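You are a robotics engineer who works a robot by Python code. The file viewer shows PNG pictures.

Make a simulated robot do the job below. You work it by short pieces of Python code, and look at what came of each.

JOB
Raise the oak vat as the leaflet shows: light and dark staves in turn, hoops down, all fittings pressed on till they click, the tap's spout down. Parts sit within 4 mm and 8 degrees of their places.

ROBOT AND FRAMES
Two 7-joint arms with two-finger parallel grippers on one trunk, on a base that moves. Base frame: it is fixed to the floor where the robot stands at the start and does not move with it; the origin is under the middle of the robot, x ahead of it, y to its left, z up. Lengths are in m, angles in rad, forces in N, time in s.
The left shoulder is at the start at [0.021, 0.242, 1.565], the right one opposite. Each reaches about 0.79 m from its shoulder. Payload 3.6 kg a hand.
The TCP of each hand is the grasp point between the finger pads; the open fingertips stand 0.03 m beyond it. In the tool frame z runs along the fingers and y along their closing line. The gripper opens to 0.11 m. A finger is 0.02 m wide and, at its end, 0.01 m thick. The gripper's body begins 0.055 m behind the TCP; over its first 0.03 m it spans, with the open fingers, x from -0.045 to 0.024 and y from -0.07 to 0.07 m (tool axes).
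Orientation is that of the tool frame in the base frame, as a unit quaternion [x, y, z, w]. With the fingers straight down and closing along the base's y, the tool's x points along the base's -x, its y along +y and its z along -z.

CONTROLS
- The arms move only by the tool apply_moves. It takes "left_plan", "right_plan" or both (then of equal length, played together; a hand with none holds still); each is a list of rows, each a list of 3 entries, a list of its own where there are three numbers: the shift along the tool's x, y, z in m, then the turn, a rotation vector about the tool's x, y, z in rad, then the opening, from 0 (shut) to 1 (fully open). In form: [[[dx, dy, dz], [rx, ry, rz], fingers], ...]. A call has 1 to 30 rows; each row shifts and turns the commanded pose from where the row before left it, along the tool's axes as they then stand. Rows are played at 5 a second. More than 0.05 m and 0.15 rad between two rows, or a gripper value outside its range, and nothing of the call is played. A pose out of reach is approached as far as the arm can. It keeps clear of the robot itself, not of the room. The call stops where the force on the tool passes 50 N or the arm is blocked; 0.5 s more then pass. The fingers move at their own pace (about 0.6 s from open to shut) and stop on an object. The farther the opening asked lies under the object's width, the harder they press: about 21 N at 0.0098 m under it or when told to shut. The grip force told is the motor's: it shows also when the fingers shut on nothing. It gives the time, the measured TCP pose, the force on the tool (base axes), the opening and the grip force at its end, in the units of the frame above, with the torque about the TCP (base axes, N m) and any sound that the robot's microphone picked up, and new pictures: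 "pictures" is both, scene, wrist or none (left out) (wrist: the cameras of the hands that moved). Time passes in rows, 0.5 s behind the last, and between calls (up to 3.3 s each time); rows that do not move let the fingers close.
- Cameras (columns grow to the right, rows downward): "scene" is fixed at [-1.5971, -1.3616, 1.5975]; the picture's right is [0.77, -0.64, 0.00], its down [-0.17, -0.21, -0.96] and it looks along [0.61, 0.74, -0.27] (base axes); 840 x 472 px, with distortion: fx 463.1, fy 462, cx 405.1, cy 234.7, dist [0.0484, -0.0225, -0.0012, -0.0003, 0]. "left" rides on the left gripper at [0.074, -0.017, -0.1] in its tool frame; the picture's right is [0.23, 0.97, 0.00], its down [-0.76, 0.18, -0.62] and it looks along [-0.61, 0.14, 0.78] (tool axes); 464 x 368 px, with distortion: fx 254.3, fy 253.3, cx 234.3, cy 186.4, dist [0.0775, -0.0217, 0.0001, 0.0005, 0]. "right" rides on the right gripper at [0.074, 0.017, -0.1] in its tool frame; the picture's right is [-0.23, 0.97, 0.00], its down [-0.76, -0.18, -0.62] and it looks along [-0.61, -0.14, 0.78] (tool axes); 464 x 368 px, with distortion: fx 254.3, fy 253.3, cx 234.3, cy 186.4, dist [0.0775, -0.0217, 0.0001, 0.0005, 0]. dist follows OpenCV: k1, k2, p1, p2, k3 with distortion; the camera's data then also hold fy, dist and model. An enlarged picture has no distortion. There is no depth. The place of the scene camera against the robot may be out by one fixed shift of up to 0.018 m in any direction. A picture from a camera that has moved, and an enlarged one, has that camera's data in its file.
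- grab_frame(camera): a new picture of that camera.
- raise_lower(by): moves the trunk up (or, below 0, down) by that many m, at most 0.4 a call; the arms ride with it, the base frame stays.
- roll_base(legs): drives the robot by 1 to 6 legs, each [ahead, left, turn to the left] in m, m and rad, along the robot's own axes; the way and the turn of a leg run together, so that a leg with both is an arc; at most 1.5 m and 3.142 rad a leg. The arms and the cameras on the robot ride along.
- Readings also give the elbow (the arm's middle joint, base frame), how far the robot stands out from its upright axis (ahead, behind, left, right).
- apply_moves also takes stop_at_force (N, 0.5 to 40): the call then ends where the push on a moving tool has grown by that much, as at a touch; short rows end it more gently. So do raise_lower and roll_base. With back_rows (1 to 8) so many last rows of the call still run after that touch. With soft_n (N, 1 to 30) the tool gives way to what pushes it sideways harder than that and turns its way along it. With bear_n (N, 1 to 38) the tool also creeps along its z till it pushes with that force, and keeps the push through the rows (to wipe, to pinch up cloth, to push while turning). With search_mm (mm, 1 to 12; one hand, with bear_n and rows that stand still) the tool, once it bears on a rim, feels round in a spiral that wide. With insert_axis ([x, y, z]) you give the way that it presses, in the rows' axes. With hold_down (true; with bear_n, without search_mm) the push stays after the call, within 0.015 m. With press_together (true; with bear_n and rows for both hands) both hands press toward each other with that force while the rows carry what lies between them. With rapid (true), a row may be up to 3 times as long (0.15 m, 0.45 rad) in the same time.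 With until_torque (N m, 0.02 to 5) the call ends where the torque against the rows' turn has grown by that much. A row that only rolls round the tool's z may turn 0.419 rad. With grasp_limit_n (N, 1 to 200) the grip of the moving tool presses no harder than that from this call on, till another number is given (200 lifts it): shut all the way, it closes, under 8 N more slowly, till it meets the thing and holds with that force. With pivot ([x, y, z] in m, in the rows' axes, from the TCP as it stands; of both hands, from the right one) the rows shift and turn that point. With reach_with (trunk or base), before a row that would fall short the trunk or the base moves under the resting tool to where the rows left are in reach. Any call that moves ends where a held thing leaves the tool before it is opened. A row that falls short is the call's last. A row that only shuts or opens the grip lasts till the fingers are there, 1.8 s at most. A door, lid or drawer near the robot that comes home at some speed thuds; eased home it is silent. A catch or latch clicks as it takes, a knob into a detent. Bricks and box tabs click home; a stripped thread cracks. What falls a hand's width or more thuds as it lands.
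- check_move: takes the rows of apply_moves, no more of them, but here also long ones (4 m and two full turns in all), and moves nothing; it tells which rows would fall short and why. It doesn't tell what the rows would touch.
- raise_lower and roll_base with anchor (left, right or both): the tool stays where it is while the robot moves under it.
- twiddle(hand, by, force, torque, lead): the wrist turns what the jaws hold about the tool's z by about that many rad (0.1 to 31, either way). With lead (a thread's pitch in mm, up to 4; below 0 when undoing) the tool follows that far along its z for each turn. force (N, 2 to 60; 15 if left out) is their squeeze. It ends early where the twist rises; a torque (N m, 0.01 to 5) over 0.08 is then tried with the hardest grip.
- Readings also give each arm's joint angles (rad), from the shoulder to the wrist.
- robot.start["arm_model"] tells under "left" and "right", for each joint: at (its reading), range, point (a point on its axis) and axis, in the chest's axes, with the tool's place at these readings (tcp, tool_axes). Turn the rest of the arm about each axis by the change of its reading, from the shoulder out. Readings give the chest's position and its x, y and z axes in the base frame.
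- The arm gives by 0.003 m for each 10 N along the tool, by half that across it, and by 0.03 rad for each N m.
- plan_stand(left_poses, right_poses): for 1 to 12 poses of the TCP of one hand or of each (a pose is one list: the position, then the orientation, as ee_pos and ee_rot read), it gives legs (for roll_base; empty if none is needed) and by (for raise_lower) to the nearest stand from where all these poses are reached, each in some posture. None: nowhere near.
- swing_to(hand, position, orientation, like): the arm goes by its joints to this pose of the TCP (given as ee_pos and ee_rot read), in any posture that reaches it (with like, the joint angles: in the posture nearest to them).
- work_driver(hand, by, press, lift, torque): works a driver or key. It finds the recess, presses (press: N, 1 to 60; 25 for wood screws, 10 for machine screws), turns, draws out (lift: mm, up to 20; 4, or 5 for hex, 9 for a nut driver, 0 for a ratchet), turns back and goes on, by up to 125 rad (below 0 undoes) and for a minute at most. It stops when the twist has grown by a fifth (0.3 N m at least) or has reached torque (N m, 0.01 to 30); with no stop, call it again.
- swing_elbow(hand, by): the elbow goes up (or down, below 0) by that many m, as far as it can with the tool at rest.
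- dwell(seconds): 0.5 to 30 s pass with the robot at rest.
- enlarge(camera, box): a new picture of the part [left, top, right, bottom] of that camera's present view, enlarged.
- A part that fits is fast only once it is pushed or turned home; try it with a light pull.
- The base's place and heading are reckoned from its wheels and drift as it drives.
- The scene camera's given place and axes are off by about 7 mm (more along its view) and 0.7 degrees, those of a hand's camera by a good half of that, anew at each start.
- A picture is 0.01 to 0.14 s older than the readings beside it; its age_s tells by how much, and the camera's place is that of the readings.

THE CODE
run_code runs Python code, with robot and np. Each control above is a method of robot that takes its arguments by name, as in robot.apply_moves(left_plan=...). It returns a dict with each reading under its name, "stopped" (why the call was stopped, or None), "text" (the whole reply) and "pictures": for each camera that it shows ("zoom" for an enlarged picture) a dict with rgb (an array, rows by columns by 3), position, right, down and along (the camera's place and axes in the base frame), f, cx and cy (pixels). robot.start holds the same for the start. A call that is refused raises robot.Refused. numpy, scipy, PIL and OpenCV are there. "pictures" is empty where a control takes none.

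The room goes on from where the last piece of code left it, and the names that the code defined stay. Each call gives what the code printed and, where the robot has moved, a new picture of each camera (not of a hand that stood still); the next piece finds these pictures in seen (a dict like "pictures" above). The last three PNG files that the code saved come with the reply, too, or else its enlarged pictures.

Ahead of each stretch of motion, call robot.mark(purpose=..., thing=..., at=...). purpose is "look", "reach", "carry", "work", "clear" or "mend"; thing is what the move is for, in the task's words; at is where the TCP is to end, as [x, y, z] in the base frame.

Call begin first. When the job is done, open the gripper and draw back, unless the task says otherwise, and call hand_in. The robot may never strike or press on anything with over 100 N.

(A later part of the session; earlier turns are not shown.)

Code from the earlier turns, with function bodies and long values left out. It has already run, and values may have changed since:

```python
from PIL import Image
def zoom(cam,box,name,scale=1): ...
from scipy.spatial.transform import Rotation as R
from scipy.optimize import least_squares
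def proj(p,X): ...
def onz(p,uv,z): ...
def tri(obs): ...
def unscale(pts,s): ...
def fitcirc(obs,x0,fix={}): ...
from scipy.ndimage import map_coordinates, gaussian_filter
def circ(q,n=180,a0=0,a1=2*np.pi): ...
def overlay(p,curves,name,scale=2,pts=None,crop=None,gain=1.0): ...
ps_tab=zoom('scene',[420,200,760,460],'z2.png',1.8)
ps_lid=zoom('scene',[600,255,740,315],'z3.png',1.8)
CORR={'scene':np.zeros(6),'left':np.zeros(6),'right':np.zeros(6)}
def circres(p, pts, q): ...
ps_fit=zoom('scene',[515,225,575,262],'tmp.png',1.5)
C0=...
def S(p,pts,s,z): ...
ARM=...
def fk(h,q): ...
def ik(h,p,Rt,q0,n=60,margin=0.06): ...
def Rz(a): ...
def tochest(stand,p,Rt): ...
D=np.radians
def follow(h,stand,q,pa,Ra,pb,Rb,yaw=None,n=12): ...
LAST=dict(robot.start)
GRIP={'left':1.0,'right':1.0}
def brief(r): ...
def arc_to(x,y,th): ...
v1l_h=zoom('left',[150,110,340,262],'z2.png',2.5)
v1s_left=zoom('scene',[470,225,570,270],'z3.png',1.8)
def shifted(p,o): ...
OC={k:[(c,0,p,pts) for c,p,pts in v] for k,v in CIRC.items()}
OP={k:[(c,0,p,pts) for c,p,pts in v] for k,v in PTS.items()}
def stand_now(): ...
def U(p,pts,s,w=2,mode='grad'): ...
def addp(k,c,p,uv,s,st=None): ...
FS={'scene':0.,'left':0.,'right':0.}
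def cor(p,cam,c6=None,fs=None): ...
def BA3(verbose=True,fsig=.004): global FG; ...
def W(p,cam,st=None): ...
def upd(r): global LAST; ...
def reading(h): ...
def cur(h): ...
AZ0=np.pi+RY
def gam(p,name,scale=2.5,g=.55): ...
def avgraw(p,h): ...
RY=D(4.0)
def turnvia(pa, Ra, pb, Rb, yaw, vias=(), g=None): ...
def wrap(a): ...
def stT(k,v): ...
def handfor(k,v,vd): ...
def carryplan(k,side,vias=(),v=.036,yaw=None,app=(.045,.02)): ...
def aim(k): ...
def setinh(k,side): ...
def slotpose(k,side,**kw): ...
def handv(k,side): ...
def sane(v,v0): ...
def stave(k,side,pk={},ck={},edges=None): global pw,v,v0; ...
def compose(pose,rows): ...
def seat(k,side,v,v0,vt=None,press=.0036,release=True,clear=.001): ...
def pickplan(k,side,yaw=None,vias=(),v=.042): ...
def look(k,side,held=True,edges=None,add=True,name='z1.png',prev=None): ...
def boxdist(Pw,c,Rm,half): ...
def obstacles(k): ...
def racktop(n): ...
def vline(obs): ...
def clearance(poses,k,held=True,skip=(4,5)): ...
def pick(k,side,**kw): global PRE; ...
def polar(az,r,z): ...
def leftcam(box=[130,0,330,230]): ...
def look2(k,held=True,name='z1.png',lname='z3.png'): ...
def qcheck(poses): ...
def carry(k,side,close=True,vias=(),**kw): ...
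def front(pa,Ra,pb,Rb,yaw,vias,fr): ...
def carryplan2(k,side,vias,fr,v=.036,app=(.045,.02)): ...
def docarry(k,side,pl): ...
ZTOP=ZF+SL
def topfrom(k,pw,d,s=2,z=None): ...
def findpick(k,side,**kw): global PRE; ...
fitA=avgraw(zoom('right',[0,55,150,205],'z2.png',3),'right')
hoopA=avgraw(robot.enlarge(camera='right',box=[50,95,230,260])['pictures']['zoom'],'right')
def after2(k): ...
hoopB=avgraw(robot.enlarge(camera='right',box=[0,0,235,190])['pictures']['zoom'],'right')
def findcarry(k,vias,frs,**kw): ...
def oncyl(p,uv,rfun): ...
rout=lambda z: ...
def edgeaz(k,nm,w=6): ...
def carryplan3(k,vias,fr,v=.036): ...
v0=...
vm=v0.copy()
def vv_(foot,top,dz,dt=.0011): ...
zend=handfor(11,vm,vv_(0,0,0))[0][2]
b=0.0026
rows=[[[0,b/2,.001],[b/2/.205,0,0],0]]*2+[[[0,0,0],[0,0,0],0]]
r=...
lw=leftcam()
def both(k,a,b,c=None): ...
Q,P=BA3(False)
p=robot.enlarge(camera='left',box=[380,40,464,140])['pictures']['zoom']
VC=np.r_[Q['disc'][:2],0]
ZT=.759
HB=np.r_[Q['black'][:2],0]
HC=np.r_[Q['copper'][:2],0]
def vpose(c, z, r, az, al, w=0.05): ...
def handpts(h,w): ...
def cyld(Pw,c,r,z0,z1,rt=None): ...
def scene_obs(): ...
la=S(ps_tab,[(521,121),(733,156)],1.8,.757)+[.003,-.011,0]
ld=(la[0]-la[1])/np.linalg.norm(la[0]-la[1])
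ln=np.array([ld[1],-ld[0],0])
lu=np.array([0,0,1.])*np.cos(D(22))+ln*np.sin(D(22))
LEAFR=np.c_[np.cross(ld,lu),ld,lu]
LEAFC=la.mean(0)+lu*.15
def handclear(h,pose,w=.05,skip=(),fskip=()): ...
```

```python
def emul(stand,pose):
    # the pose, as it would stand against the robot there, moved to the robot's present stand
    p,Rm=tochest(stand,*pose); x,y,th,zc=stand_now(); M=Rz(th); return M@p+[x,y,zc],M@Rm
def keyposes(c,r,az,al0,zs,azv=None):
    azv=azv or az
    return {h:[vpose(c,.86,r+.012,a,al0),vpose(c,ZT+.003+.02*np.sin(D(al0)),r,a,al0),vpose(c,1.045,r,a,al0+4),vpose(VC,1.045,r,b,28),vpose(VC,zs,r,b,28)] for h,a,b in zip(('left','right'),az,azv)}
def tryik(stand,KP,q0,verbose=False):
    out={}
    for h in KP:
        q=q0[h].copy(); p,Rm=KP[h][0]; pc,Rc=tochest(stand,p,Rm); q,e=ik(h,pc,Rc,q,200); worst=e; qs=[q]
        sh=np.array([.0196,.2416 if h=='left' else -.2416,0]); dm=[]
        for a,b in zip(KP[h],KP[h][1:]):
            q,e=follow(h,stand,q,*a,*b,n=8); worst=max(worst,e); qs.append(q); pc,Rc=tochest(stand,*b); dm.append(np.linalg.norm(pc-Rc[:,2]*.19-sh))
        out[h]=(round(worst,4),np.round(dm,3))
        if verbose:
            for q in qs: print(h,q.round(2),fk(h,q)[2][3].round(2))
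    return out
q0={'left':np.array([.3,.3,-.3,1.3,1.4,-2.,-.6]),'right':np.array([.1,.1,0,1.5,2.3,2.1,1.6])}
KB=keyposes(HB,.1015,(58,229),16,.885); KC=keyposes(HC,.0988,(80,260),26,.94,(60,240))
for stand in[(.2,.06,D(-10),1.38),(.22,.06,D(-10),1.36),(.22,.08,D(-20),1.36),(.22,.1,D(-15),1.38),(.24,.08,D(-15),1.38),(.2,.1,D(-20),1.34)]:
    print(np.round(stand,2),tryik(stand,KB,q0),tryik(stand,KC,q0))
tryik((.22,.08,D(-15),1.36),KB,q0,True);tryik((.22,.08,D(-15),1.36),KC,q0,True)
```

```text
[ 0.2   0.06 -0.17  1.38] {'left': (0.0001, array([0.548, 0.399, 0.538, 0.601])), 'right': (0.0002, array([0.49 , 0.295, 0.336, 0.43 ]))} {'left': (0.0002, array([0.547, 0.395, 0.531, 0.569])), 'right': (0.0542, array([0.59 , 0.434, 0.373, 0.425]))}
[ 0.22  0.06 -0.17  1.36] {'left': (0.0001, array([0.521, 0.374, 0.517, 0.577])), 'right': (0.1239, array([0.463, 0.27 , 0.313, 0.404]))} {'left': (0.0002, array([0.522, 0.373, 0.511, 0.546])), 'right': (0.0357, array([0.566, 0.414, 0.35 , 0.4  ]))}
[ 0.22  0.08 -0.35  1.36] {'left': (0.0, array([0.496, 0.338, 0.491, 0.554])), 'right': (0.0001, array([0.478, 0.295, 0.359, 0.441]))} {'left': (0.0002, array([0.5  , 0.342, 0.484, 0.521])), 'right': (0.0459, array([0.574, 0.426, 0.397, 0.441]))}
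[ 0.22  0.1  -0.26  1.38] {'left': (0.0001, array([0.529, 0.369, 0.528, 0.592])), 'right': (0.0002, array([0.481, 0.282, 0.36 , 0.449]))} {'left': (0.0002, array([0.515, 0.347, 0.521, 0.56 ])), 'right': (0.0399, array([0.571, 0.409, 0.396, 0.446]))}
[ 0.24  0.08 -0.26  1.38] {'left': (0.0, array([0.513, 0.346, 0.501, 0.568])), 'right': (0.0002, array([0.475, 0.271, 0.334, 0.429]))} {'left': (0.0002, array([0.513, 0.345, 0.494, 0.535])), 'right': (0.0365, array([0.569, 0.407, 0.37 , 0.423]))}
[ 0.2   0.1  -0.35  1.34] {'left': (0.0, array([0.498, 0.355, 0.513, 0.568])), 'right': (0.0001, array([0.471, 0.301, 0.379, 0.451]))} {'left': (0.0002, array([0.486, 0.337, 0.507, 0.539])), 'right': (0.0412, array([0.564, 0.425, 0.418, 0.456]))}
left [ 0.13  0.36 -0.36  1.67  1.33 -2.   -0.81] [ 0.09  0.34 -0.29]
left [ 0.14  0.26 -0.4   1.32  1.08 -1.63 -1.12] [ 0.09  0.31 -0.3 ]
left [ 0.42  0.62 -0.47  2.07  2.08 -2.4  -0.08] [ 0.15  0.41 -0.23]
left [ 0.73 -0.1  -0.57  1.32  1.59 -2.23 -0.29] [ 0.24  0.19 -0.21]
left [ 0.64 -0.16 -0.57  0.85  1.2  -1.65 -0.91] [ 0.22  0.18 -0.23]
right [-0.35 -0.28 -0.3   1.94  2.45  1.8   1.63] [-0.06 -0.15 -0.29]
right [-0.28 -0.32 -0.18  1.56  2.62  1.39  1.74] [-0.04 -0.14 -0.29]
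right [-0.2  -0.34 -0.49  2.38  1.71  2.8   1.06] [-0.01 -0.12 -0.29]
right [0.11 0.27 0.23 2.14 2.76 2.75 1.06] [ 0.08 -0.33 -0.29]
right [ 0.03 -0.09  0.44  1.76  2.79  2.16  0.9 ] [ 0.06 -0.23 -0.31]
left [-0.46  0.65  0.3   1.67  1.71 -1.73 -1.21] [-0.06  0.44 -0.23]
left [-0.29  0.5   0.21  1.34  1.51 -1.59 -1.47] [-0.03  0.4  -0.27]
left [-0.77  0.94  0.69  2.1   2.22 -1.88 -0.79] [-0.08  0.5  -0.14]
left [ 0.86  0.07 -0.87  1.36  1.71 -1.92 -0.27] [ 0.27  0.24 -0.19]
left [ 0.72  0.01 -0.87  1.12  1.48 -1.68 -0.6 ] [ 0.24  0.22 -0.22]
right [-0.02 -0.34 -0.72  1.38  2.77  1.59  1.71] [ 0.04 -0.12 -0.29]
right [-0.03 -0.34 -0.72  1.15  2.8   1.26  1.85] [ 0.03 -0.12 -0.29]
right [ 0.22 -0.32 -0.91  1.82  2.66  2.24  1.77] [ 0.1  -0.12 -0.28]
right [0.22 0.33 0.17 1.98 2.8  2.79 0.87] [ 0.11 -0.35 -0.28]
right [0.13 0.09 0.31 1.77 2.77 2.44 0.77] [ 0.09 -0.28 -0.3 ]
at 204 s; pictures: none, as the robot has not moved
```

```python
rng=np.random.default_rng(0)
def selfok(h,q):
    x,Rm,Pj,Ax=fk(h,q); pts=[Pj[1]+(Pj[3]-Pj[1])*s for s in(.5,.75,1)]+[Pj[3]+(Pj[5]-Pj[3])*s for s in(.33,.66,1)]+[Pj[5]+(x-Pj[5])*s for s in(.5,1)]
    m=1
    for p in pts:
        if p[2]>-.45:
            sc=1 if p[2]>-.2 else 1-.9*(-p[2]-.2); m=min(m,np.hypot((p[0]+.06)/(.14*sc+.05),p[1]/(.175*sc+.04))-1)
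        else: m=min(m,np.hypot(p[0],p[1])/(.1+.07)-1)
    return m
def sols(h,stand,pose,n=40):
    m=ARM[h]; pc,Rc=tochest(stand,*pose); out=[]
    for i in range(n):
        q0=np.array([rng.uniform(-.3,1),rng.uniform(-.2,1.3),rng.uniform(-1.3,1.3),rng.uniform(.8,2.2),rng.uniform(0,2.8),rng.choice([-1,1])*rng.uniform(1,2.7),rng.uniform(-2.5,2.5)])
        q,e=ik(h,pc,Rc,q0,60,0.0)
        if e<5e-4 and selfok(h,q)>0 and fk(h,q)[2][3][2]<-.05: out.append((min((q-m['rng'][:,0]).min(),(m['rng'][:,1]-q).min()),q))
    return out
def report(h,stand,poses,n=30):
    for i,ps in enumerate(poses):
        o=sols(h,stand,ps,n); s=''
        for sg in(1,-1):
            oo=sorted([t for t in o if t[1][5]*sg>0],key=lambda t:-t[0])
            s+=' | %+d: '%sg+('none' if not oo else 'm=%.2f %s'%(oo[0][0],oo[0][1].round(1)))
        print(h[0],i,s)
stB=(.22,.08,D(-15),1.37)
report('right',stB,KB['right'][1:]+KC['right'][1:3]); report('left',stB,KB['left'][1:]+KC['left'][1:3],20)
```

```text
r 0  | +1: m=0.08 [-0.2 -0.1 -0.4  1.5  2.8  1.4  2. ] | -1: m=0.77 [ 0.4  0.4 -1.4  1.5  0.7 -1.1  0.5]
r 1  | +1: m=0.15 [ 0.3  0.3 -0.9  2.4  2.7  2.5  2.3] | -1: m=0.15 [ 0.8  0.5 -1.3  2.4  1.4 -1.9  1.1]
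r 2  | +1: m=0.39 [ 0.5  1.3 -0.9  2.1 -2.1  1.2  2.4] | -1: m=0.39 [ 0.1  0.9 -0.2  2.1  1.7 -1.7 -0. ]
r 3  | +1: m=0.10 [ 0.2 -0.3  0.7  1.7  2.5  2.2  0.6] | -1: m=0.78 [ 0.   0.8 -0.4  1.7  1.4 -1.3 -0.5]
r 4  | +1: none | -1: m=0.18 [ 0.5 -0.2 -1.6  0.8  1.  -0.8 -0.3]
r 5  | +1: m=0.11 [ 0.2 -0.3 -0.9  1.8  2.7  2.2  1.9] | -1: m=0.37 [ 0.9 -0.  -1.4  1.8  1.3 -1.6  0.5]
l 0  | +1: m=0.50 [ 0.5  0.6 -1.2  1.3 -2.4  1.1  1.6] | -1: m=0.90 [ 0.4  0.5 -0.9  1.3  1.3 -1.3 -1. ]
l 1  | +1: m=0.46 [ 1.2  1.  -1.6  2.1 -2.   1.4  1.9] | -1: m=0.46 [ 0.4  0.6 -0.5  2.1  2.  -2.4 -0.1]
l 2  | +1: m=0.08 [ 0.6 -0.2 -0.4  1.3  2.8  2.4  1. ] | -1: m=0.58 [ 1.1  0.2 -1.2  1.3  1.9 -1.6 -0.4]
l 3  | +1: m=0.05 [ 0.7 -0.1 -0.7  0.8 -2.8  1.6  1.3] | -1: m=0.38 [ 0.8 -0.  -1.1  0.8  1.6 -1.4 -0.9]
l 4  | +1: m=1.22 [ 0.2  1.1 -1.2  1.3 -1.3  0.6  1. ] | -1: m=0.98 [-0.2  1.  -0.6  1.3  1.9 -1.  -1.6]
l 5  | +1: m=0.00 [ 1.2 -0.1  1.8  2.1  0.5  2.9 -1.7] | -1: m=0.43 [-0.6  0.8  0.7  2.1  2.2 -2.1 -0.7]
at 204 s; pictures: none, as the robot has not moved
```

```python
print('table front left',S(v1s_left,[(38,425)],1.8,.757))
stB=(.16,.16,D(-22),1.31)
KB={h:[vpose(HB,ZT+.015,.1015,a,al,.055) for al in(16,28)] for h,a in(('left',58),('right',229))}
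for h in KB: report(h,stB,KB[h],30)
robot.mark(purpose='clear',thing='dark stave',at=list(map(float,cur('right')[0]+[0,0,.18])))
r=upd(robot.raise_lower(by=.18)); brief(r); print(r['chest position'])
if not r['stopped']:
    top1=avgraw(zoom('right',[170,0,464,235],'z1.png',2.5),'right')
```

```text
table front left [[0.3764 0.4223 0.757 ]]
l 0  | +1: m=0.23 [ 0.2 -0.2  0.2  1.3  2.5  2.   0.6] | -1: m=0.97 [ 0.7  0.6 -1.2  1.3  1.5 -1.3 -0.8]
l 1  | +1: m=0.75 [ 1.   0.6 -1.8  1.2 -1.5  0.8  1.5] | -1: m=0.93 [ 0.5  0.5 -0.9  1.2  1.7 -1.3 -1.1]
r 0  | +1: m=0.19 [ 0.  -0.2 -0.3  1.5  2.7  1.7  1.6] | -1: m=0.83 [ 0.7  0.4 -1.5  1.5  1.1 -1.1  0.3]
r 1  | +1: m=0.01 [ 0.2  0.3 -0.8  1.6 -2.9  1.2  2.2] | -1: m=0.88 [ 0.4  0.5 -1.2  1.6  1.  -1.  -0. ]
t=206.8 stopped=None
 left p=[0.3663 0.0494 1.266 ] F=[-0.5, -0.4, 0.6] M=[-0.01, -0.02, 0.0] w=0.1097 gf=0.2 q=[ 0.61  0.83 -0.78  1.64  2.05 -1.57 -0.72]
 right p=[ 0.4944 -0.1474  1.175 ] F=[-0.4, -0.8, 0.2] M=[0.01, 0.01, -0.02] w=0.0461 gf=0.0 q=[ 0.27 -0.06 -0.68  1.62  2.45  2.33 -0.37] 
 
[0.2684, -0.4056, 1.5994]
at 207 s; pictures: scene, right, left, z1.png
```

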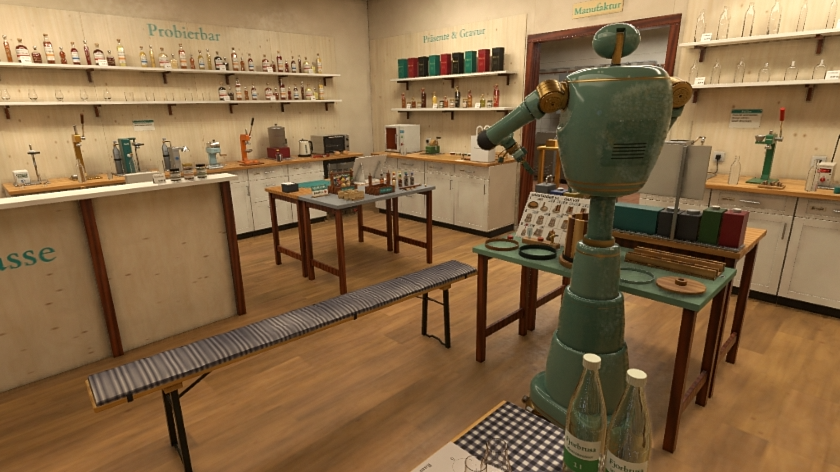

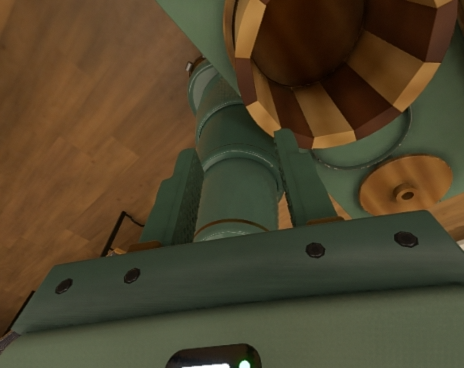

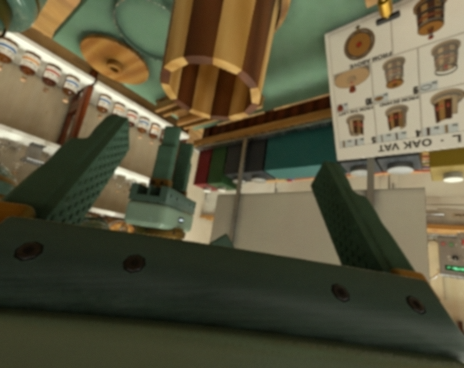

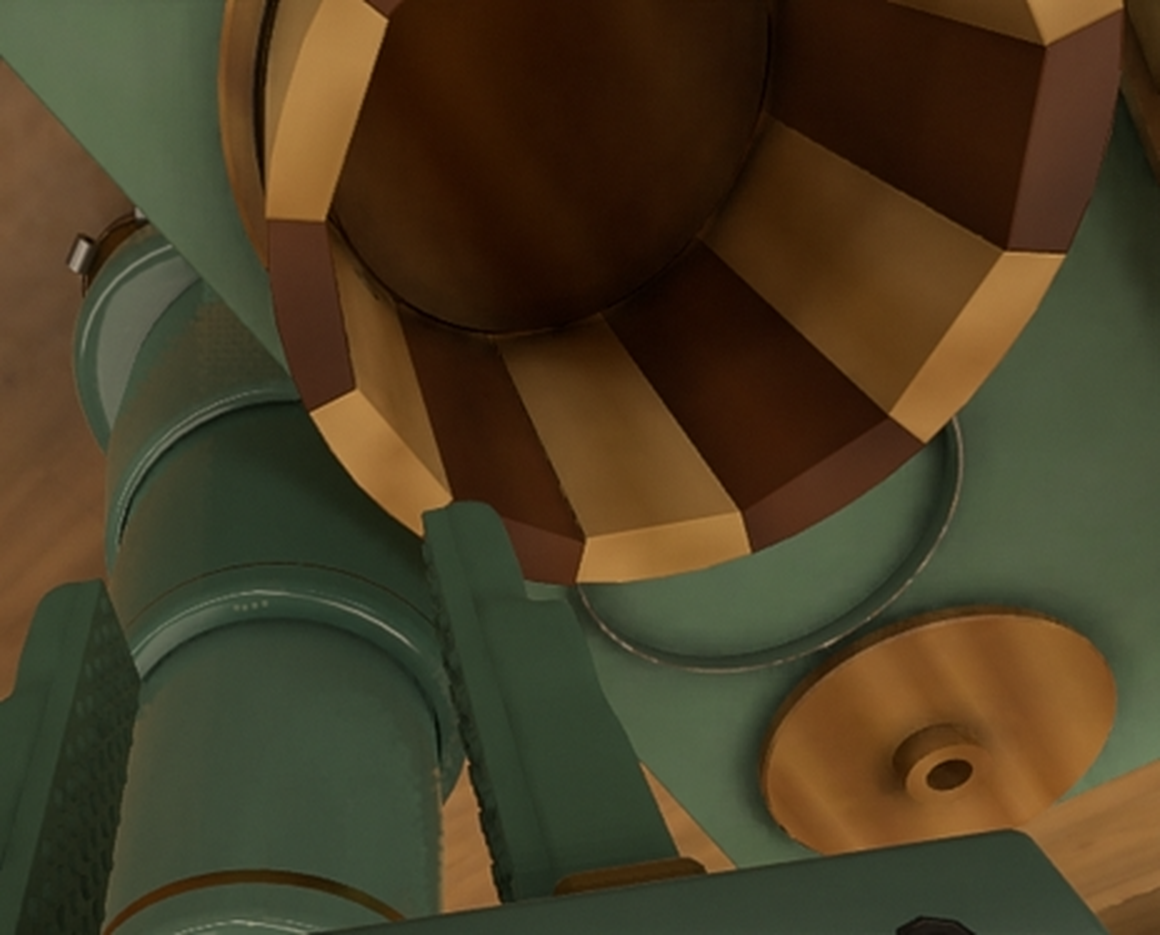

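```python
p=robot.enlarge(camera='left',box=[325,0,464,165])['pictures']['zoom']; Image.fromarray(p['rgb']).rotate(180).resize((1392,1122),Image.LANCZOS).save('z2.png')
tw=cor(top1,'right')
outer=unscale([(266,218),(310,413),(576,583),(750,553),(924,444),(1064,255),(1122,10)],2.5); inner=unscale([(389,17),(327,220),(356,390),(585,540),(740,512),(890,414),(1006,251),(1045,45)],2.5)
print(fitcirc([(tw,outer)],[.57,-.18,ZTOP,.09],{'z':ZTOP}),fitcirc([(tw,inner)],[.57,-.18,ZTOP,.08],{'z':ZTOP}))
X=onz(tw,outer,ZTOP)-VC; print((np.degrees(np.arctan2(X[:,1],X[:,0]))-np.degrees(AZ0)+15+15)%30-15)
addp('lidhole','right',top1,(949,773),2.5); addp('lidhole','scene',ps_lid,(880,367),1.8,0); print(tri([(W(p,c,s),uv) for c,s,p,uv in OP['lidhole']]))
robot.mark(purpose='reach',thing='black hoop',at=list(map(float,KB['right'][0][0])))
r=upd(robot.roll_base(legs=[arc_to(*stB[:3])])); brief(r); print(r['robot x, y, heading'])
```

```text
(array([ 0.5727, -0.1826,  1.0134,  0.0924]), 0.00022772789511890984) (array([ 0.5727, -0.1827,  1.0134,  0.0787]), 0.00018174422605399373)
[0.1241 0.2535 0.1595 0.0634 0.2656 0.5567 0.4565]
(array([ 0.592 , -0.6301,  0.7985]), [5.432734908411752e-05, 5.4327349084097536e-05])
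t=211.9 stopped=None
 left p=[0.6225 0.1987 1.2665] F=[-0.1, 0.6, 0.7] M=[0.0, 0.01, 0.0] w=0.1097 gf=0.1 q=[ 0.61  0.83 -0.78  1.64  2.05 -1.57 -0.72]
 right p=[0.469  0.0199 1.1748] F=[0.4, 0.2, 0.6] M=[0.0, 0.01, -0.03] w=0.0461 gf=0.1 q=[ 0.27 -0.06 -0.68  1.62  2.45  2.33 -0.37] 
 cut short: leg 1
[0.1595, 0.1639, -0.395]
at 212 s; pictures: scene, right, left, z2.png
```

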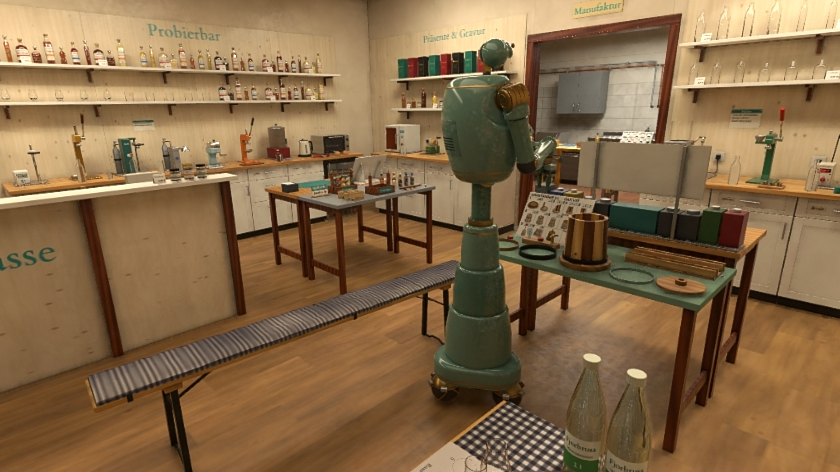

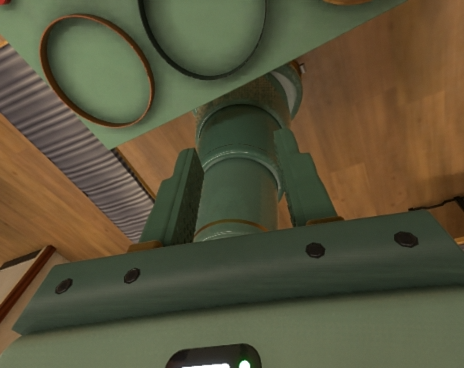

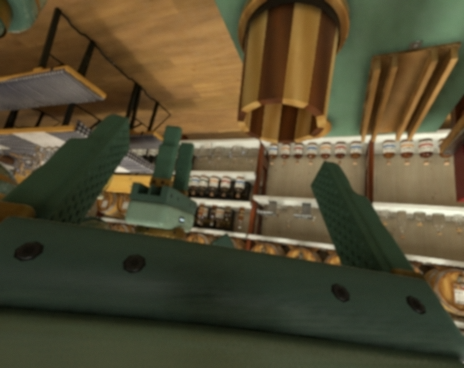

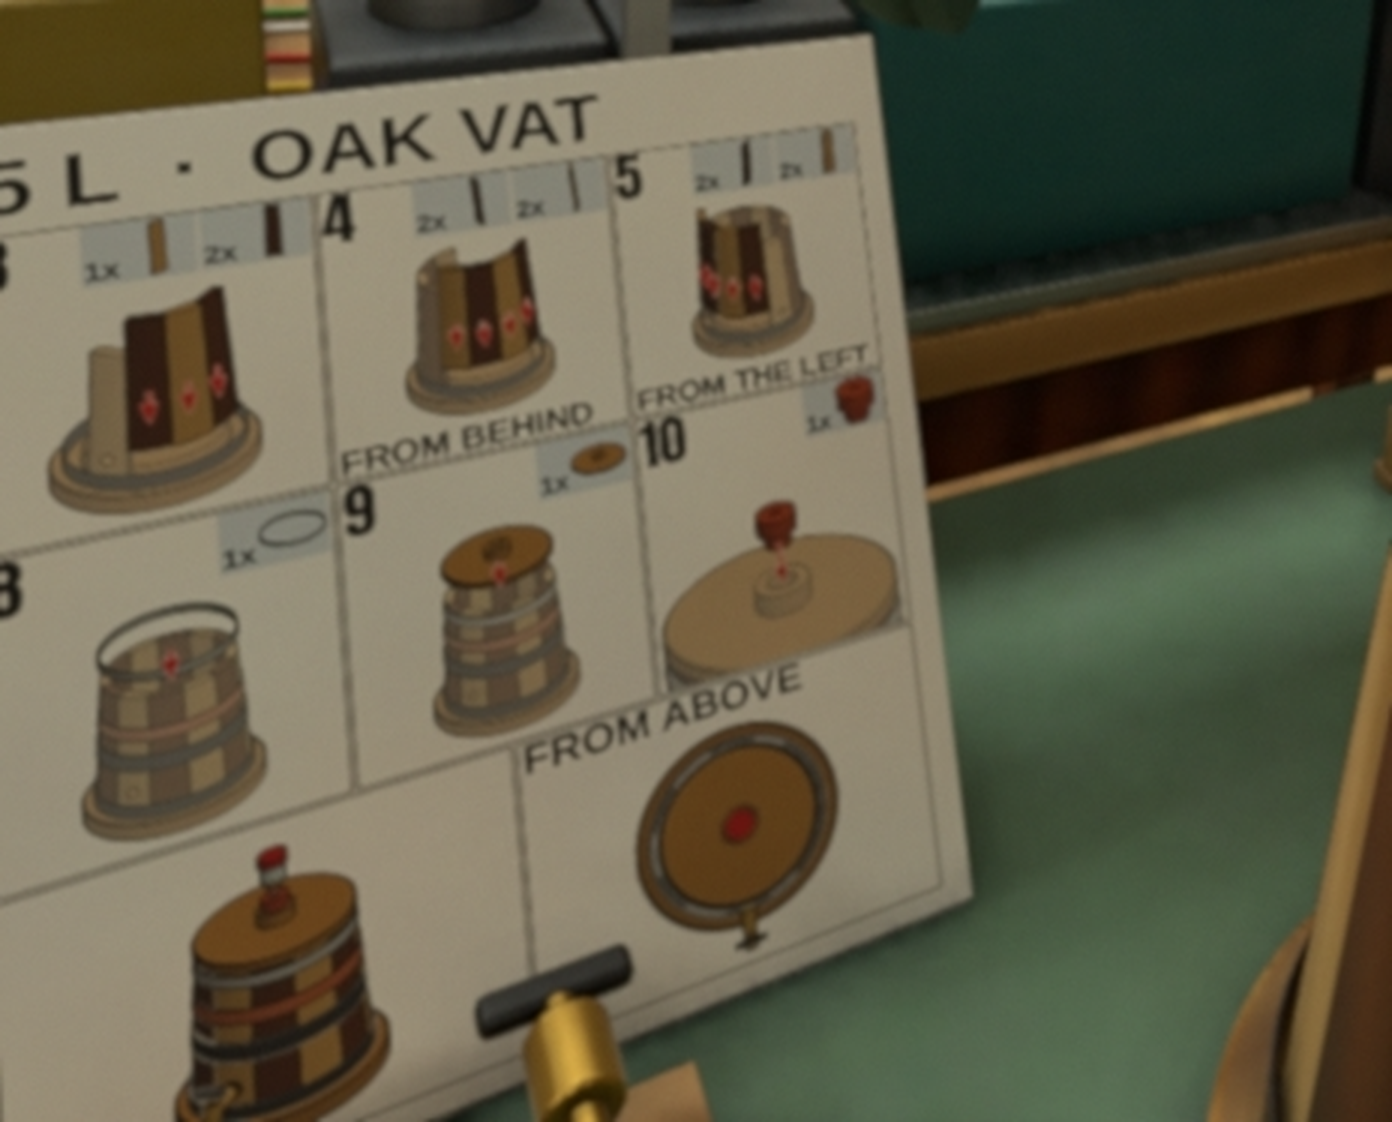

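```python
ODO=np.zeros(3)   # odometry frame -> world (frame of the stave stand)
PIV=np.array([.6,-.2,0])
def toodo(X,o=None):
    o=ODO if o is None else o; return (np.array(X)-PIV-[o[0],o[1],0])@Rz(o[2])+PIV
def toodoP(pose): return toodo(pose[0]),Rz(-ODO[2])@pose[1]
def toworld(X): return (np.array(X)-PIV)@Rz(ODO[2]).T+PIV+[ODO[0],ODO[1],0]
def shot(h,box): return avgraw(robot.enlarge(camera=h,box=box)['pictures']['zoom'],h)
def wc(p,h,o=None): return shifted(cor(p,h),ODO if o is None else o)
def ridge(p,pw,C,w,chan,thr):
    a=np.asarray(p['rgb']).astype(float); img=gaussian_filter(chan(a),.9); H,Wd=img.shape
    uv=proj(pw,C); t=np.gradient(uv,axis=0); t/=np.linalg.norm(t,axis=1,keepdims=True); n=np.c_[t[:,1],-t[:,0]]; s=np.arange(-w-3,w+3.01,.2); out=[]
    for q,nn,tt in zip(uv,n,t):
        if not(4<q[0]<Wd-5 and 4<q[1]<H-5): continue
        pr=np.mean([map_coordinates(img,(q+o*tt+s[:,None]*nn).T[::-1],order=1,mode='nearest') for o in(-1.5,0,1.5)],0)
        g=np.minimum(pr[15:-15]-pr[:-30],pr[15:-15]-pr[30:]); i=np.argmax(g)
        if g[i]>thr: out.append(q+s[15+i]*nn)
    return np.array(out).reshape(-1,2)
LUM=lambda a:a.mean(2)
def solveodo(cobs=(),pobs=(),sig=(.02,.02,.02),show=True):
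    global ODO
    o0=ODO.copy()
    def res(o):
        r=[circres(wc(p,h,o),pts,q)/1.2e-3 for p,h,pts,q in cobs if len(pts)]+[((proj(wc(p,h,o),X)-uv)/p['f']/1.5e-3).ravel() for p,h,uv,X in pobs]
        return np.concatenate(r+[(o-o0)/np.array(sig)])
    s=least_squares(res,ODO,x_scale=1e-3,loss='soft_l1'); ODO=s.x
    if show: print('ODO',(ODO[:2]*1e3).round(1),np.degrees(ODO[2]).round(2),'n',len(s.fun),'med',np.median(np.abs(s.fun)).round(2))
a=shot('right',[30,0,290,150]); b=shot('left',[220,0,380,150])
for w in(22,8,3):
    pts=ridge(a,wc(a,'right'),circ(Q['copper'],60),w,lambda x:x[...,0],25); solveodo([(a,'right',pts,Q['copper'])],sig=(.02,.02,.002))
VTOP=np.r_[VC[:2],ZTOP,.0924]
overlay(wc(a,'right'),[circ(Q['copper']),circ(Q['black']),circ(Q['blackb'])],'z1.png',2.5,pts,gain=1.3)
def vatcorners(r): 
    an=AZ0+D(.3)+D(15)+D(30)*np.arange(12); return np.c_[VC[0]+r*np.cos(an),VC[1]+r*np.sin(an),np.full(12,ZTOP)]
overlay(wc(b,'left'),[vatcorners(.0924),vatcorners(.0787),circ(Q['h0b'])],'z2.png',2.5,gain=1.3)
```

```text
ODO [ 0.  -0.5] 0.0 n 31 med 0.13
ODO [-0.  -0.6] 0.0 n 31 med 0.08
ODO [-0.  -0.5] 0.0 n 31 med 0.04
at 212 s; pictures: z1.png, z2.png
```

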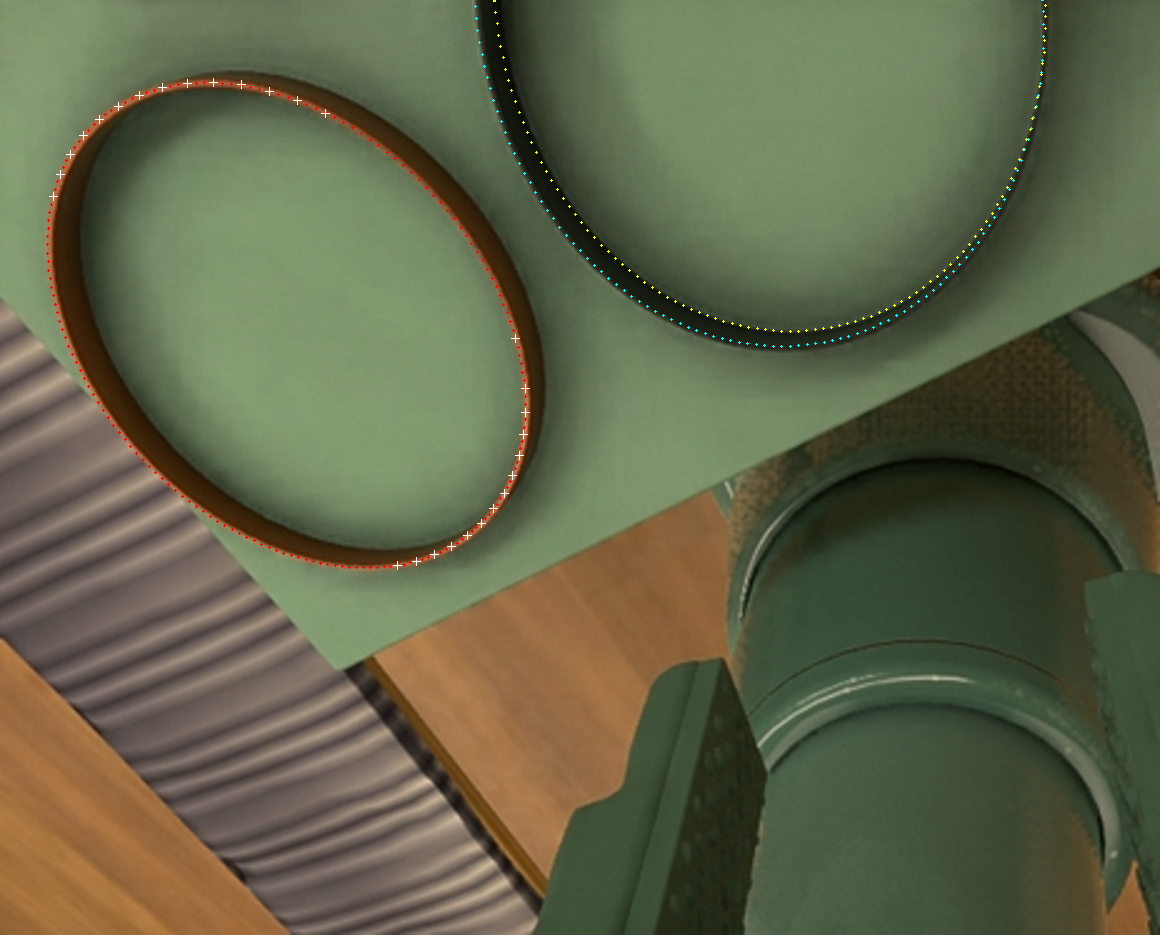

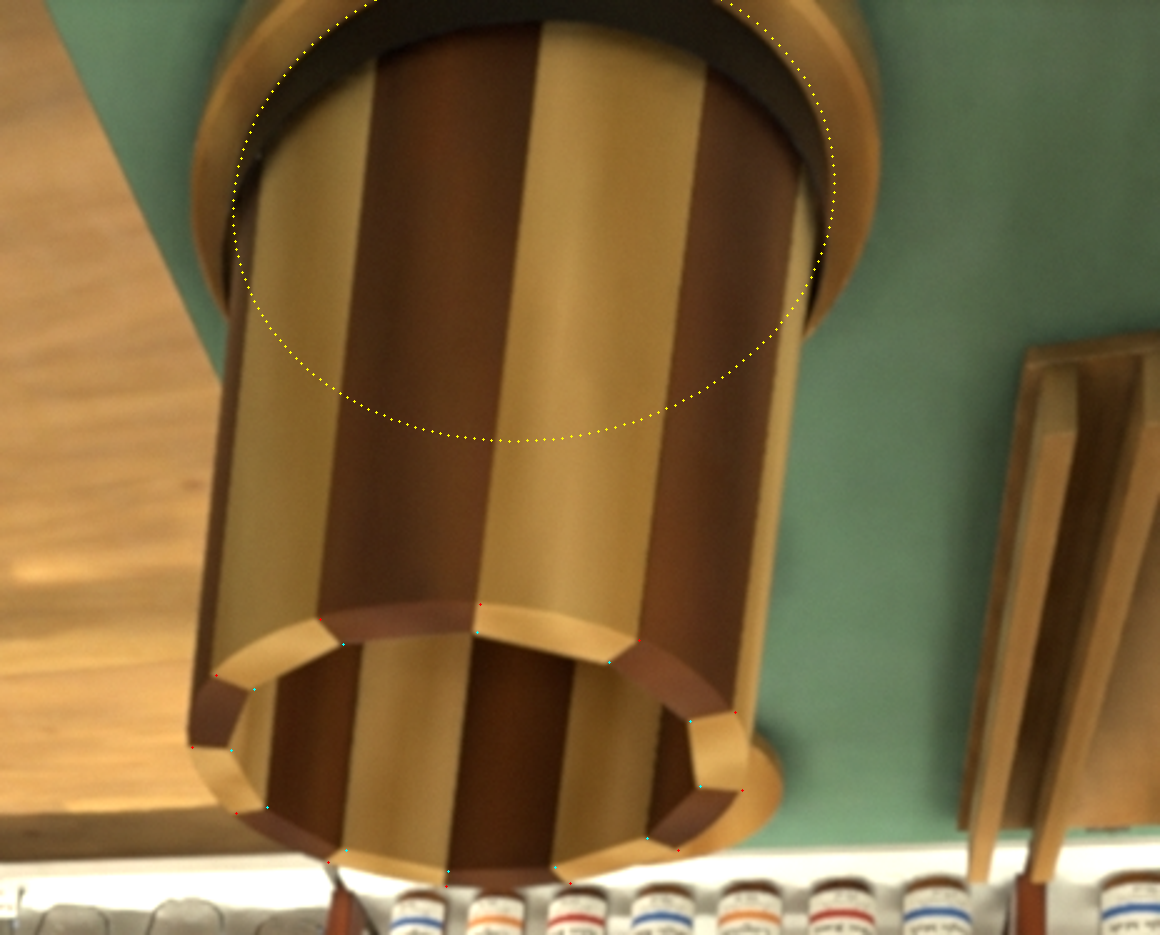

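```python
ps={c:robot.grab_frame(camera=c)['pictures'][c] for c in('scene','left','right')}
for c,p in ps.items(): gam(p,f'{c}.png',2,0.8)
brief(LAST); print(stand_now())
```

```text
t=211.9 stopped=None
 left p=[0.6225 0.1987 1.2665] F=[-0.1, 0.6, 0.7] M=[0.0, 0.01, 0.0] w=0.1097 gf=0.1 q=[ 0.61  0.83 -0.78  1.64  2.05 -1.57 -0.72]
 right p=[0.469  0.0199 1.1748] F=[0.4, 0.2, 0.6] M=[0.0, 0.01, -0.03] w=0.0461 gf=0.1 q=[ 0.27 -0.06 -0.68  1.62  2.45  2.33 -0.37] 
 cut short: leg 1
(0.1583, 0.1644, np.float64(-0.3981295431555696), 1.6)
at 212 s; pictures: scene.png, left.png, right.png
```

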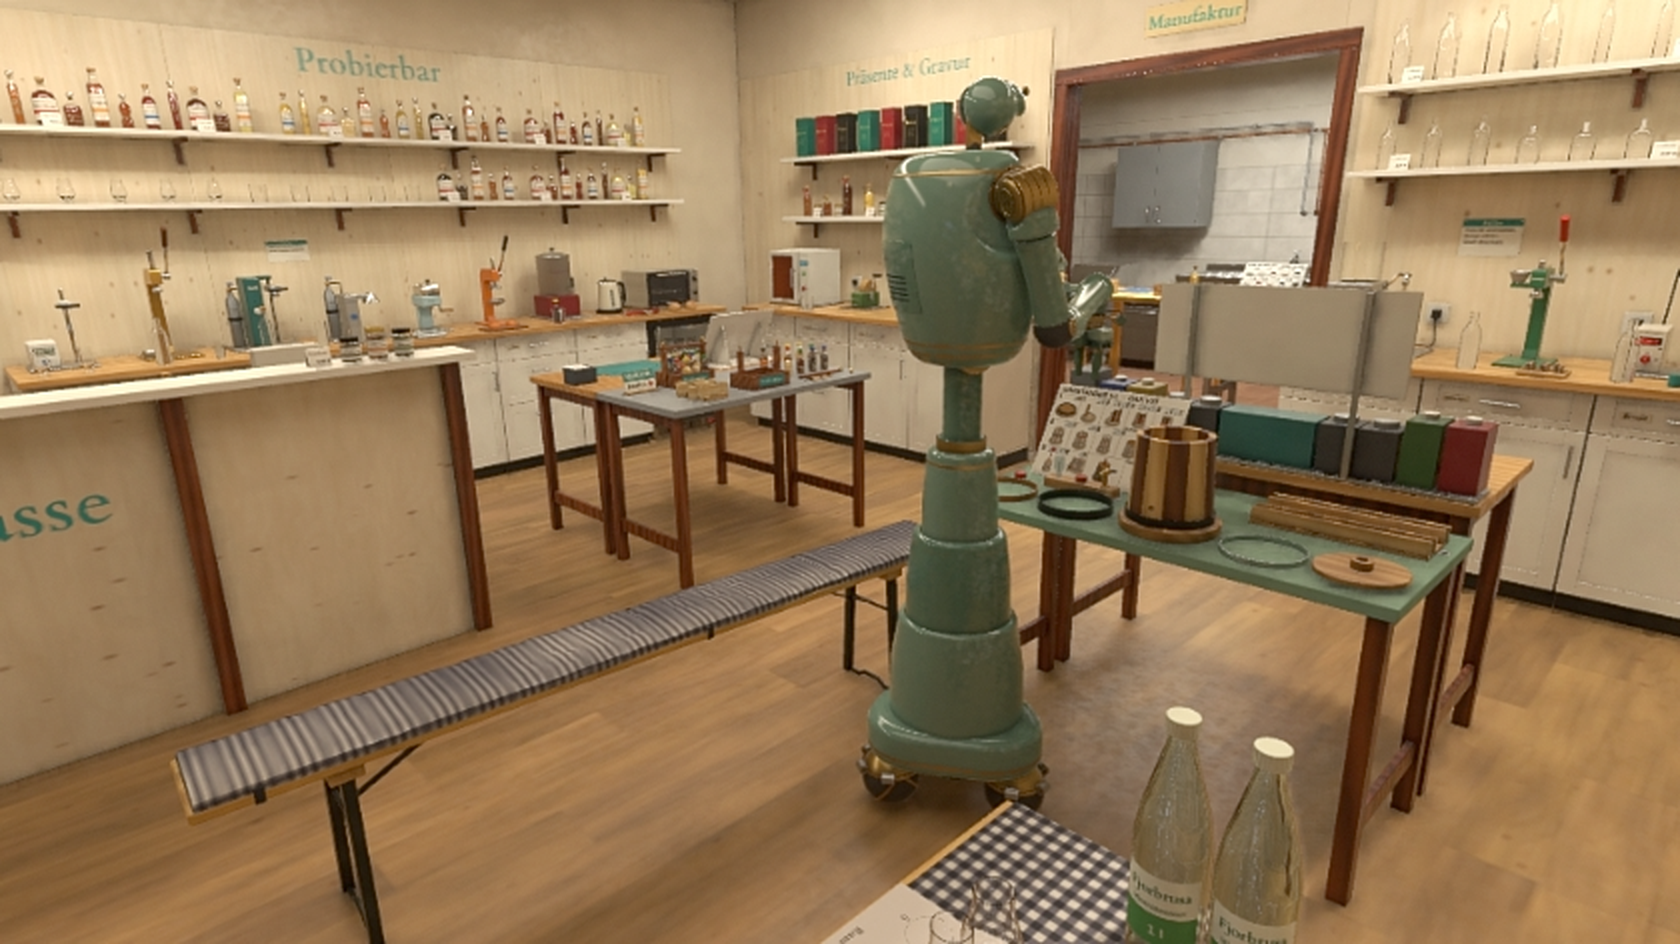

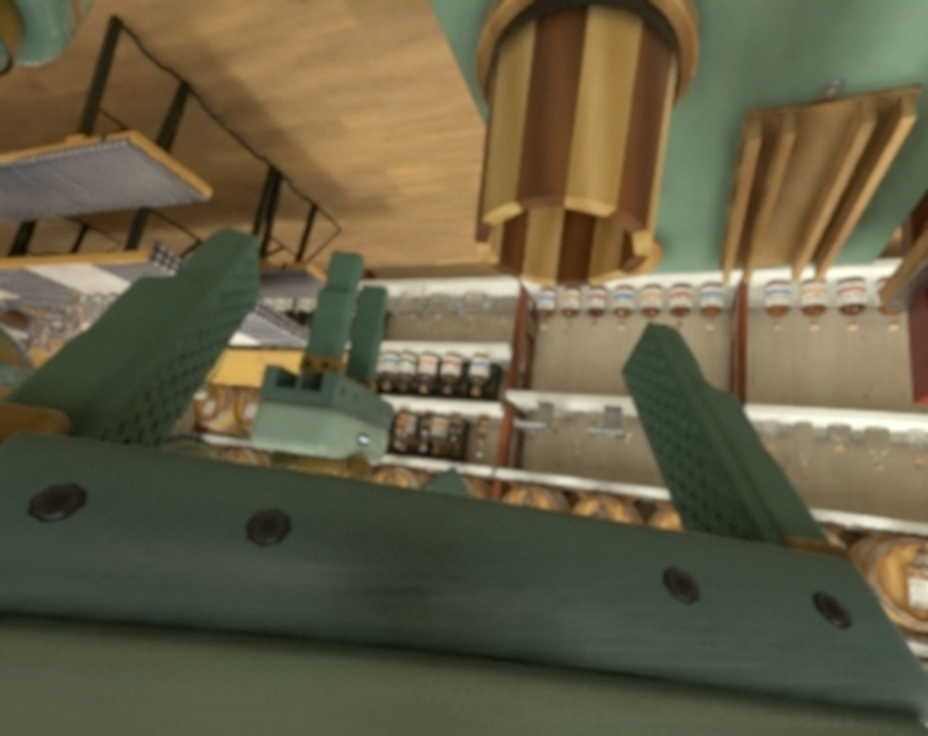

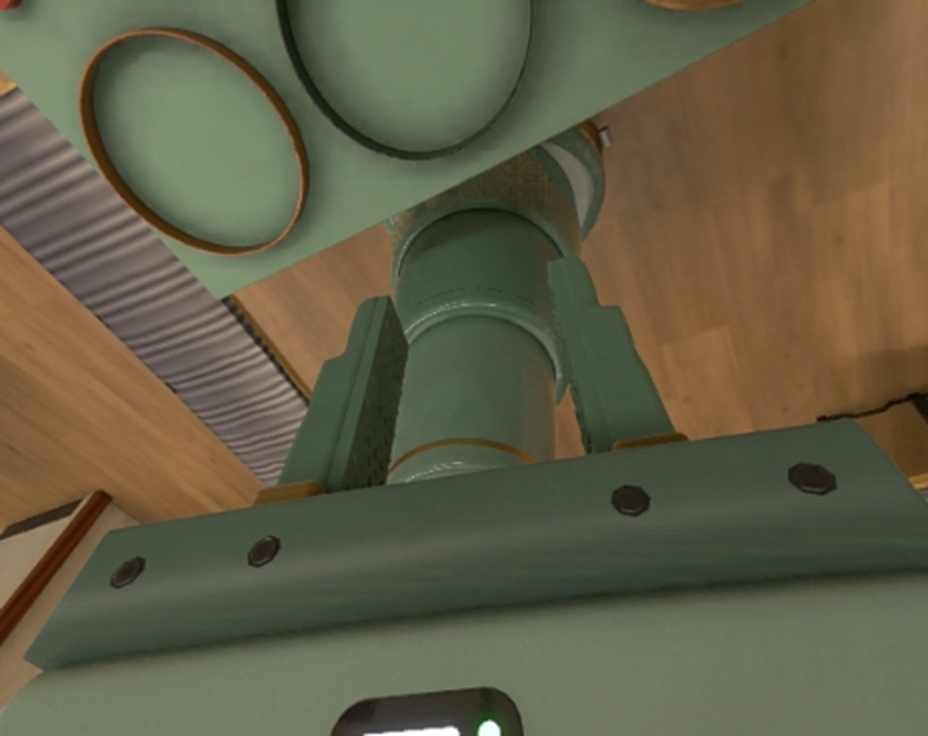

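```python
print(LAST['text']); 
st=stand_now(); W0=.055
PB={h:vpose(HB,ZT+.015,.1015+.005,az,16,W0) for h,az in(('left',58),('right',229))}
for dz in(.29,.33,.36):
    for h in PB: report(h,st,[(PB[h][0]+[0,0,dz],PB[h][1])])
```

```text
clock: 211.9
left_ee_pos: [0.6225, 0.1987, 1.2665]
left_ee_rot: [0.811, 0.486, -0.279, 0.166]
left_ft_force: [-0.1, 0.6, 0.7]
left_moment: [0.0, 0.01, 0.0]
left_gripper_width: 0.1097
left_gripper_force: 0.1
left_joint angles: [0.609, 0.829, -0.777, 1.641, 2.051, -1.569, -0.724]
left_elbow: [0.4851, 0.5227, 1.4244]
right_ee_pos: [0.469, 0.0199, 1.1748]
right_ee_rot: [0.996, -0.085, 0.008, -0.024]
right_ft_force: [0.4, 0.2, 0.6]
right_moment: [0.0, 0.01, -0.03]
right_gripper_width: 0.0461
right_gripper_force: 0.1
right_joint angles: [0.274, -0.065, -0.677, 1.621, 2.447, 2.33, -0.372]
right_elbow: [0.1946, -0.0712, 1.3086]
trunk travel left (down, up): [-0.713, 0.05]
robot x, y, heading: [0.1595, 0.1639, -0.395]
stands out: [0.488, 0.277, 0.537, 0.302]
chest position: [0.1583, 0.1644, 1.6]
chest axes: [[0.9218, -0.3877, -0.0011], [0.3877, 0.9218, -0.0006], [0.0013, 0.0001, 1.0]]
cut short: leg 1
l 0  | +1: m=0.77 [ 0.9  0.6 -1.6  1.3 -2.1  1.1  1.8] | -1: m=0.99 [ 0.7  0.6 -1.2  1.3  1.5 -1.3 -0.8]
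r 0  | +1: m=0.12 [ 0.  -0.1 -0.3  1.5  2.7  1.7  1.7] | -1: m=0.84 [ 0.7  0.4 -1.5  1.5  1.1 -1.2  0.3]
l 0  | +1: m=0.29 [ 0.2 -0.1  0.1  1.5  2.6  2.2  0.6] | -1: m=1.05 [ 0.8  0.7 -1.4  1.5  1.6 -1.2 -0.6]
r 0  | +1: m=0.23 [ 0.  -0.2 -0.3  1.7  2.6  1.9  1.5] | -1: m=0.83 [ 0.7  0.5 -1.4  1.7  1.2 -1.3  0.3]
l 0  | +1: m=0.26 [ 0.2  0.  -0.   1.6  2.6  2.3  0.7] | -1: m=0.95 [ 0.6  0.6 -1.   1.6  1.6 -1.6 -0.6]
r 0  | +1: m=0.25 [ 0.  -0.2 -0.3  1.8  2.5  2.1  1.5] | -1: m=0.74 [ 0.8  0.5 -1.4  1.8  1.2 -1.4  0.4]
at 212 s; pictures: none, as the robot has not moved
```

```python
def toW(st,p,Rm=None):
    M=Rz(st[2]); X=p@M.T+[st[0],st[1],st[3]]
    return X if Rm is None else (X,M@Rm)
q0=np.array(LAST['right_joint angles']); 
fl,bl=handpts('left',.11); lp=reading('left'); LH=lp[0]+np.r_[fl,bl]@lp[1].T
for dz in(.29,.33):
    tgt=(PB['right'][0]+[0,0,dz],PB['right'][1])
    q1,e=ik('right',*tochest(st,*tgt),[0.7,0.45,-1.45,1.6,1.15,-1.25,0.3]); print(dz,q1.round(2),e)
    for s in np.linspace(0,1,11):
        x,Rm,Pj,_=fk('right',q0+(q1-q0)*s); X,RW=toW(st,x,Rm); f,b=handpts('right',.05); RH=X+np.r_[f,b]@RW.T
        print(round(s,1),X.round(3),RW[:,2].round(2),handclear('right',(X,RW))[:1],'toLeft',round(np.min(np.linalg.norm(RH[:,None]-LH[None],axis=2)),3))
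```

```text
0.29 [ 0.68  0.44 -1.46  1.54  1.11 -1.19  0.24] 6.6969859807007105e-06
0.0 [0.47  0.021 1.176] [ 0.02  0.05 -1.  ] [('vat', 166)] toLeft 0.132
0.1 [ 0.529 -0.036  1.191] [ 0.34 -0.27 -0.9 ] [('vat', 156)] toLeft 0.149
0.2 [ 0.584 -0.066  1.236] [ 0.64 -0.44 -0.63] [('vat', 182)] toLeft 0.155
0.3 [ 0.625 -0.06   1.293] [ 0.87 -0.4  -0.29] [('vat', 225)] toLeft 0.147
0.4 [ 0.643 -0.021  1.34 ] [ 0.98 -0.18  0.  ] [('vat', 252)] toLeft 0.121
0.5 [0.637 0.037 1.358] [0.98 0.16 0.15] [('vat', 268)] toLeft 0.103
0.6 [0.611 0.094 1.338] [0.86 0.5  0.1 ] [('vat', 273)] toLeft 0.067
0.7 [0.571 0.126 1.284] [ 0.68  0.72 -0.12] [('vat', 247)] toLeft 0.054
0.8 [0.526 0.119 1.21 ] [ 0.48  0.76 -0.45] [('vat', 210)] toLeft 0.055
0.9 [0.485 0.068 1.138] [ 0.3   0.57 -0.77] [('vat', 158)] toLeft 0.142
1.0 [ 0.455 -0.019  1.09 ] [ 0.18  0.21 -0.96] [('vat', 87)] toLeft 0.224
0.33 [ 0.73  0.48 -1.45  1.68  1.17 -1.3   0.34] 6.597836617799355e-06
0.0 [0.47  0.021 1.176] [ 0.02  0.05 -1.  ] [('vat', 166)] toLeft 0.132
0.1 [ 0.533 -0.037  1.197] [ 0.36 -0.27 -0.89] [('vat', 161)] toLeft 0.151
0.2 [ 0.59  -0.067  1.25 ] [ 0.67 -0.42 -0.61] [('vat', 197)] toLeft 0.153
0.3 [ 0.63  -0.058  1.315] [ 0.89 -0.37 -0.25] [('vat', 243)] toLeft 0.148
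0.4 [ 0.644 -0.016  1.368] [ 0.99 -0.13  0.06] [('vat', 277)] toLeft 0.133
0.5 [0.633 0.045 1.39 ] [0.95 0.22 0.2 ] [('vat', 294)] toLeft 0.105
0.6 [0.601 0.102 1.372] [0.82 0.56 0.14] [('vat', 301)] toLeft 0.064
0.7 [0.559 0.133 1.318] [ 0.62  0.78 -0.1 ] [('vat', 277)] toLeft 0.049
0.8 [0.515 0.123 1.245] [ 0.42  0.79 -0.44] [('vat', 241)] toLeft 0.054
0.9 [0.479 0.07  1.175] [ 0.27  0.59 -0.76] [('vat', 190)] toLeft 0.145
1.0 [ 0.455 -0.019  1.13 ] [ 0.18  0.21 -0.96] [('vat', 113)] toLeft 0.213
at 212 s; pictures: none, as the robot has not moved
```

```python
robot.mark(purpose='reach',thing='black hoop',at=list(map(float,PB['right'][0])))
tgt=(PB['right'][0]+[0,0,.33],PB['right'][1])
r=upd(robot.swing_to(hand='right',position=list(map(float,tgt[0])),orientation=list(map(float,R.from_matrix(tgt[1]).as_quat())),like=[0.73,0.48,-1.45,1.68,1.17,-1.3,0.34]))
brief(r); print(stand_now())
```

```text
t=216.2 stopped=None
 left p=[0.6216 0.1981 1.2656] F=[0.3, 0.1, -0.4] M=[-0.01, -0.01, 0.0] w=0.1097 gf=0.1 q=[ 0.61  0.83 -0.78  1.64  2.05 -1.57 -0.72]
 right p=[ 0.4548 -0.0188  1.1296] F=[-0.1, -0.5, -0.5] M=[0.0, 0.01, -0.02] w=0.0461 gf=0.0 q=[ 0.74  0.48 -1.46  1.69  1.16 -1.3   0.35] 
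 
(0.1591, 0.1617, np.float64(-0.3980373620275337), 1.5983)
at 216 s; pictures: scene, right
```

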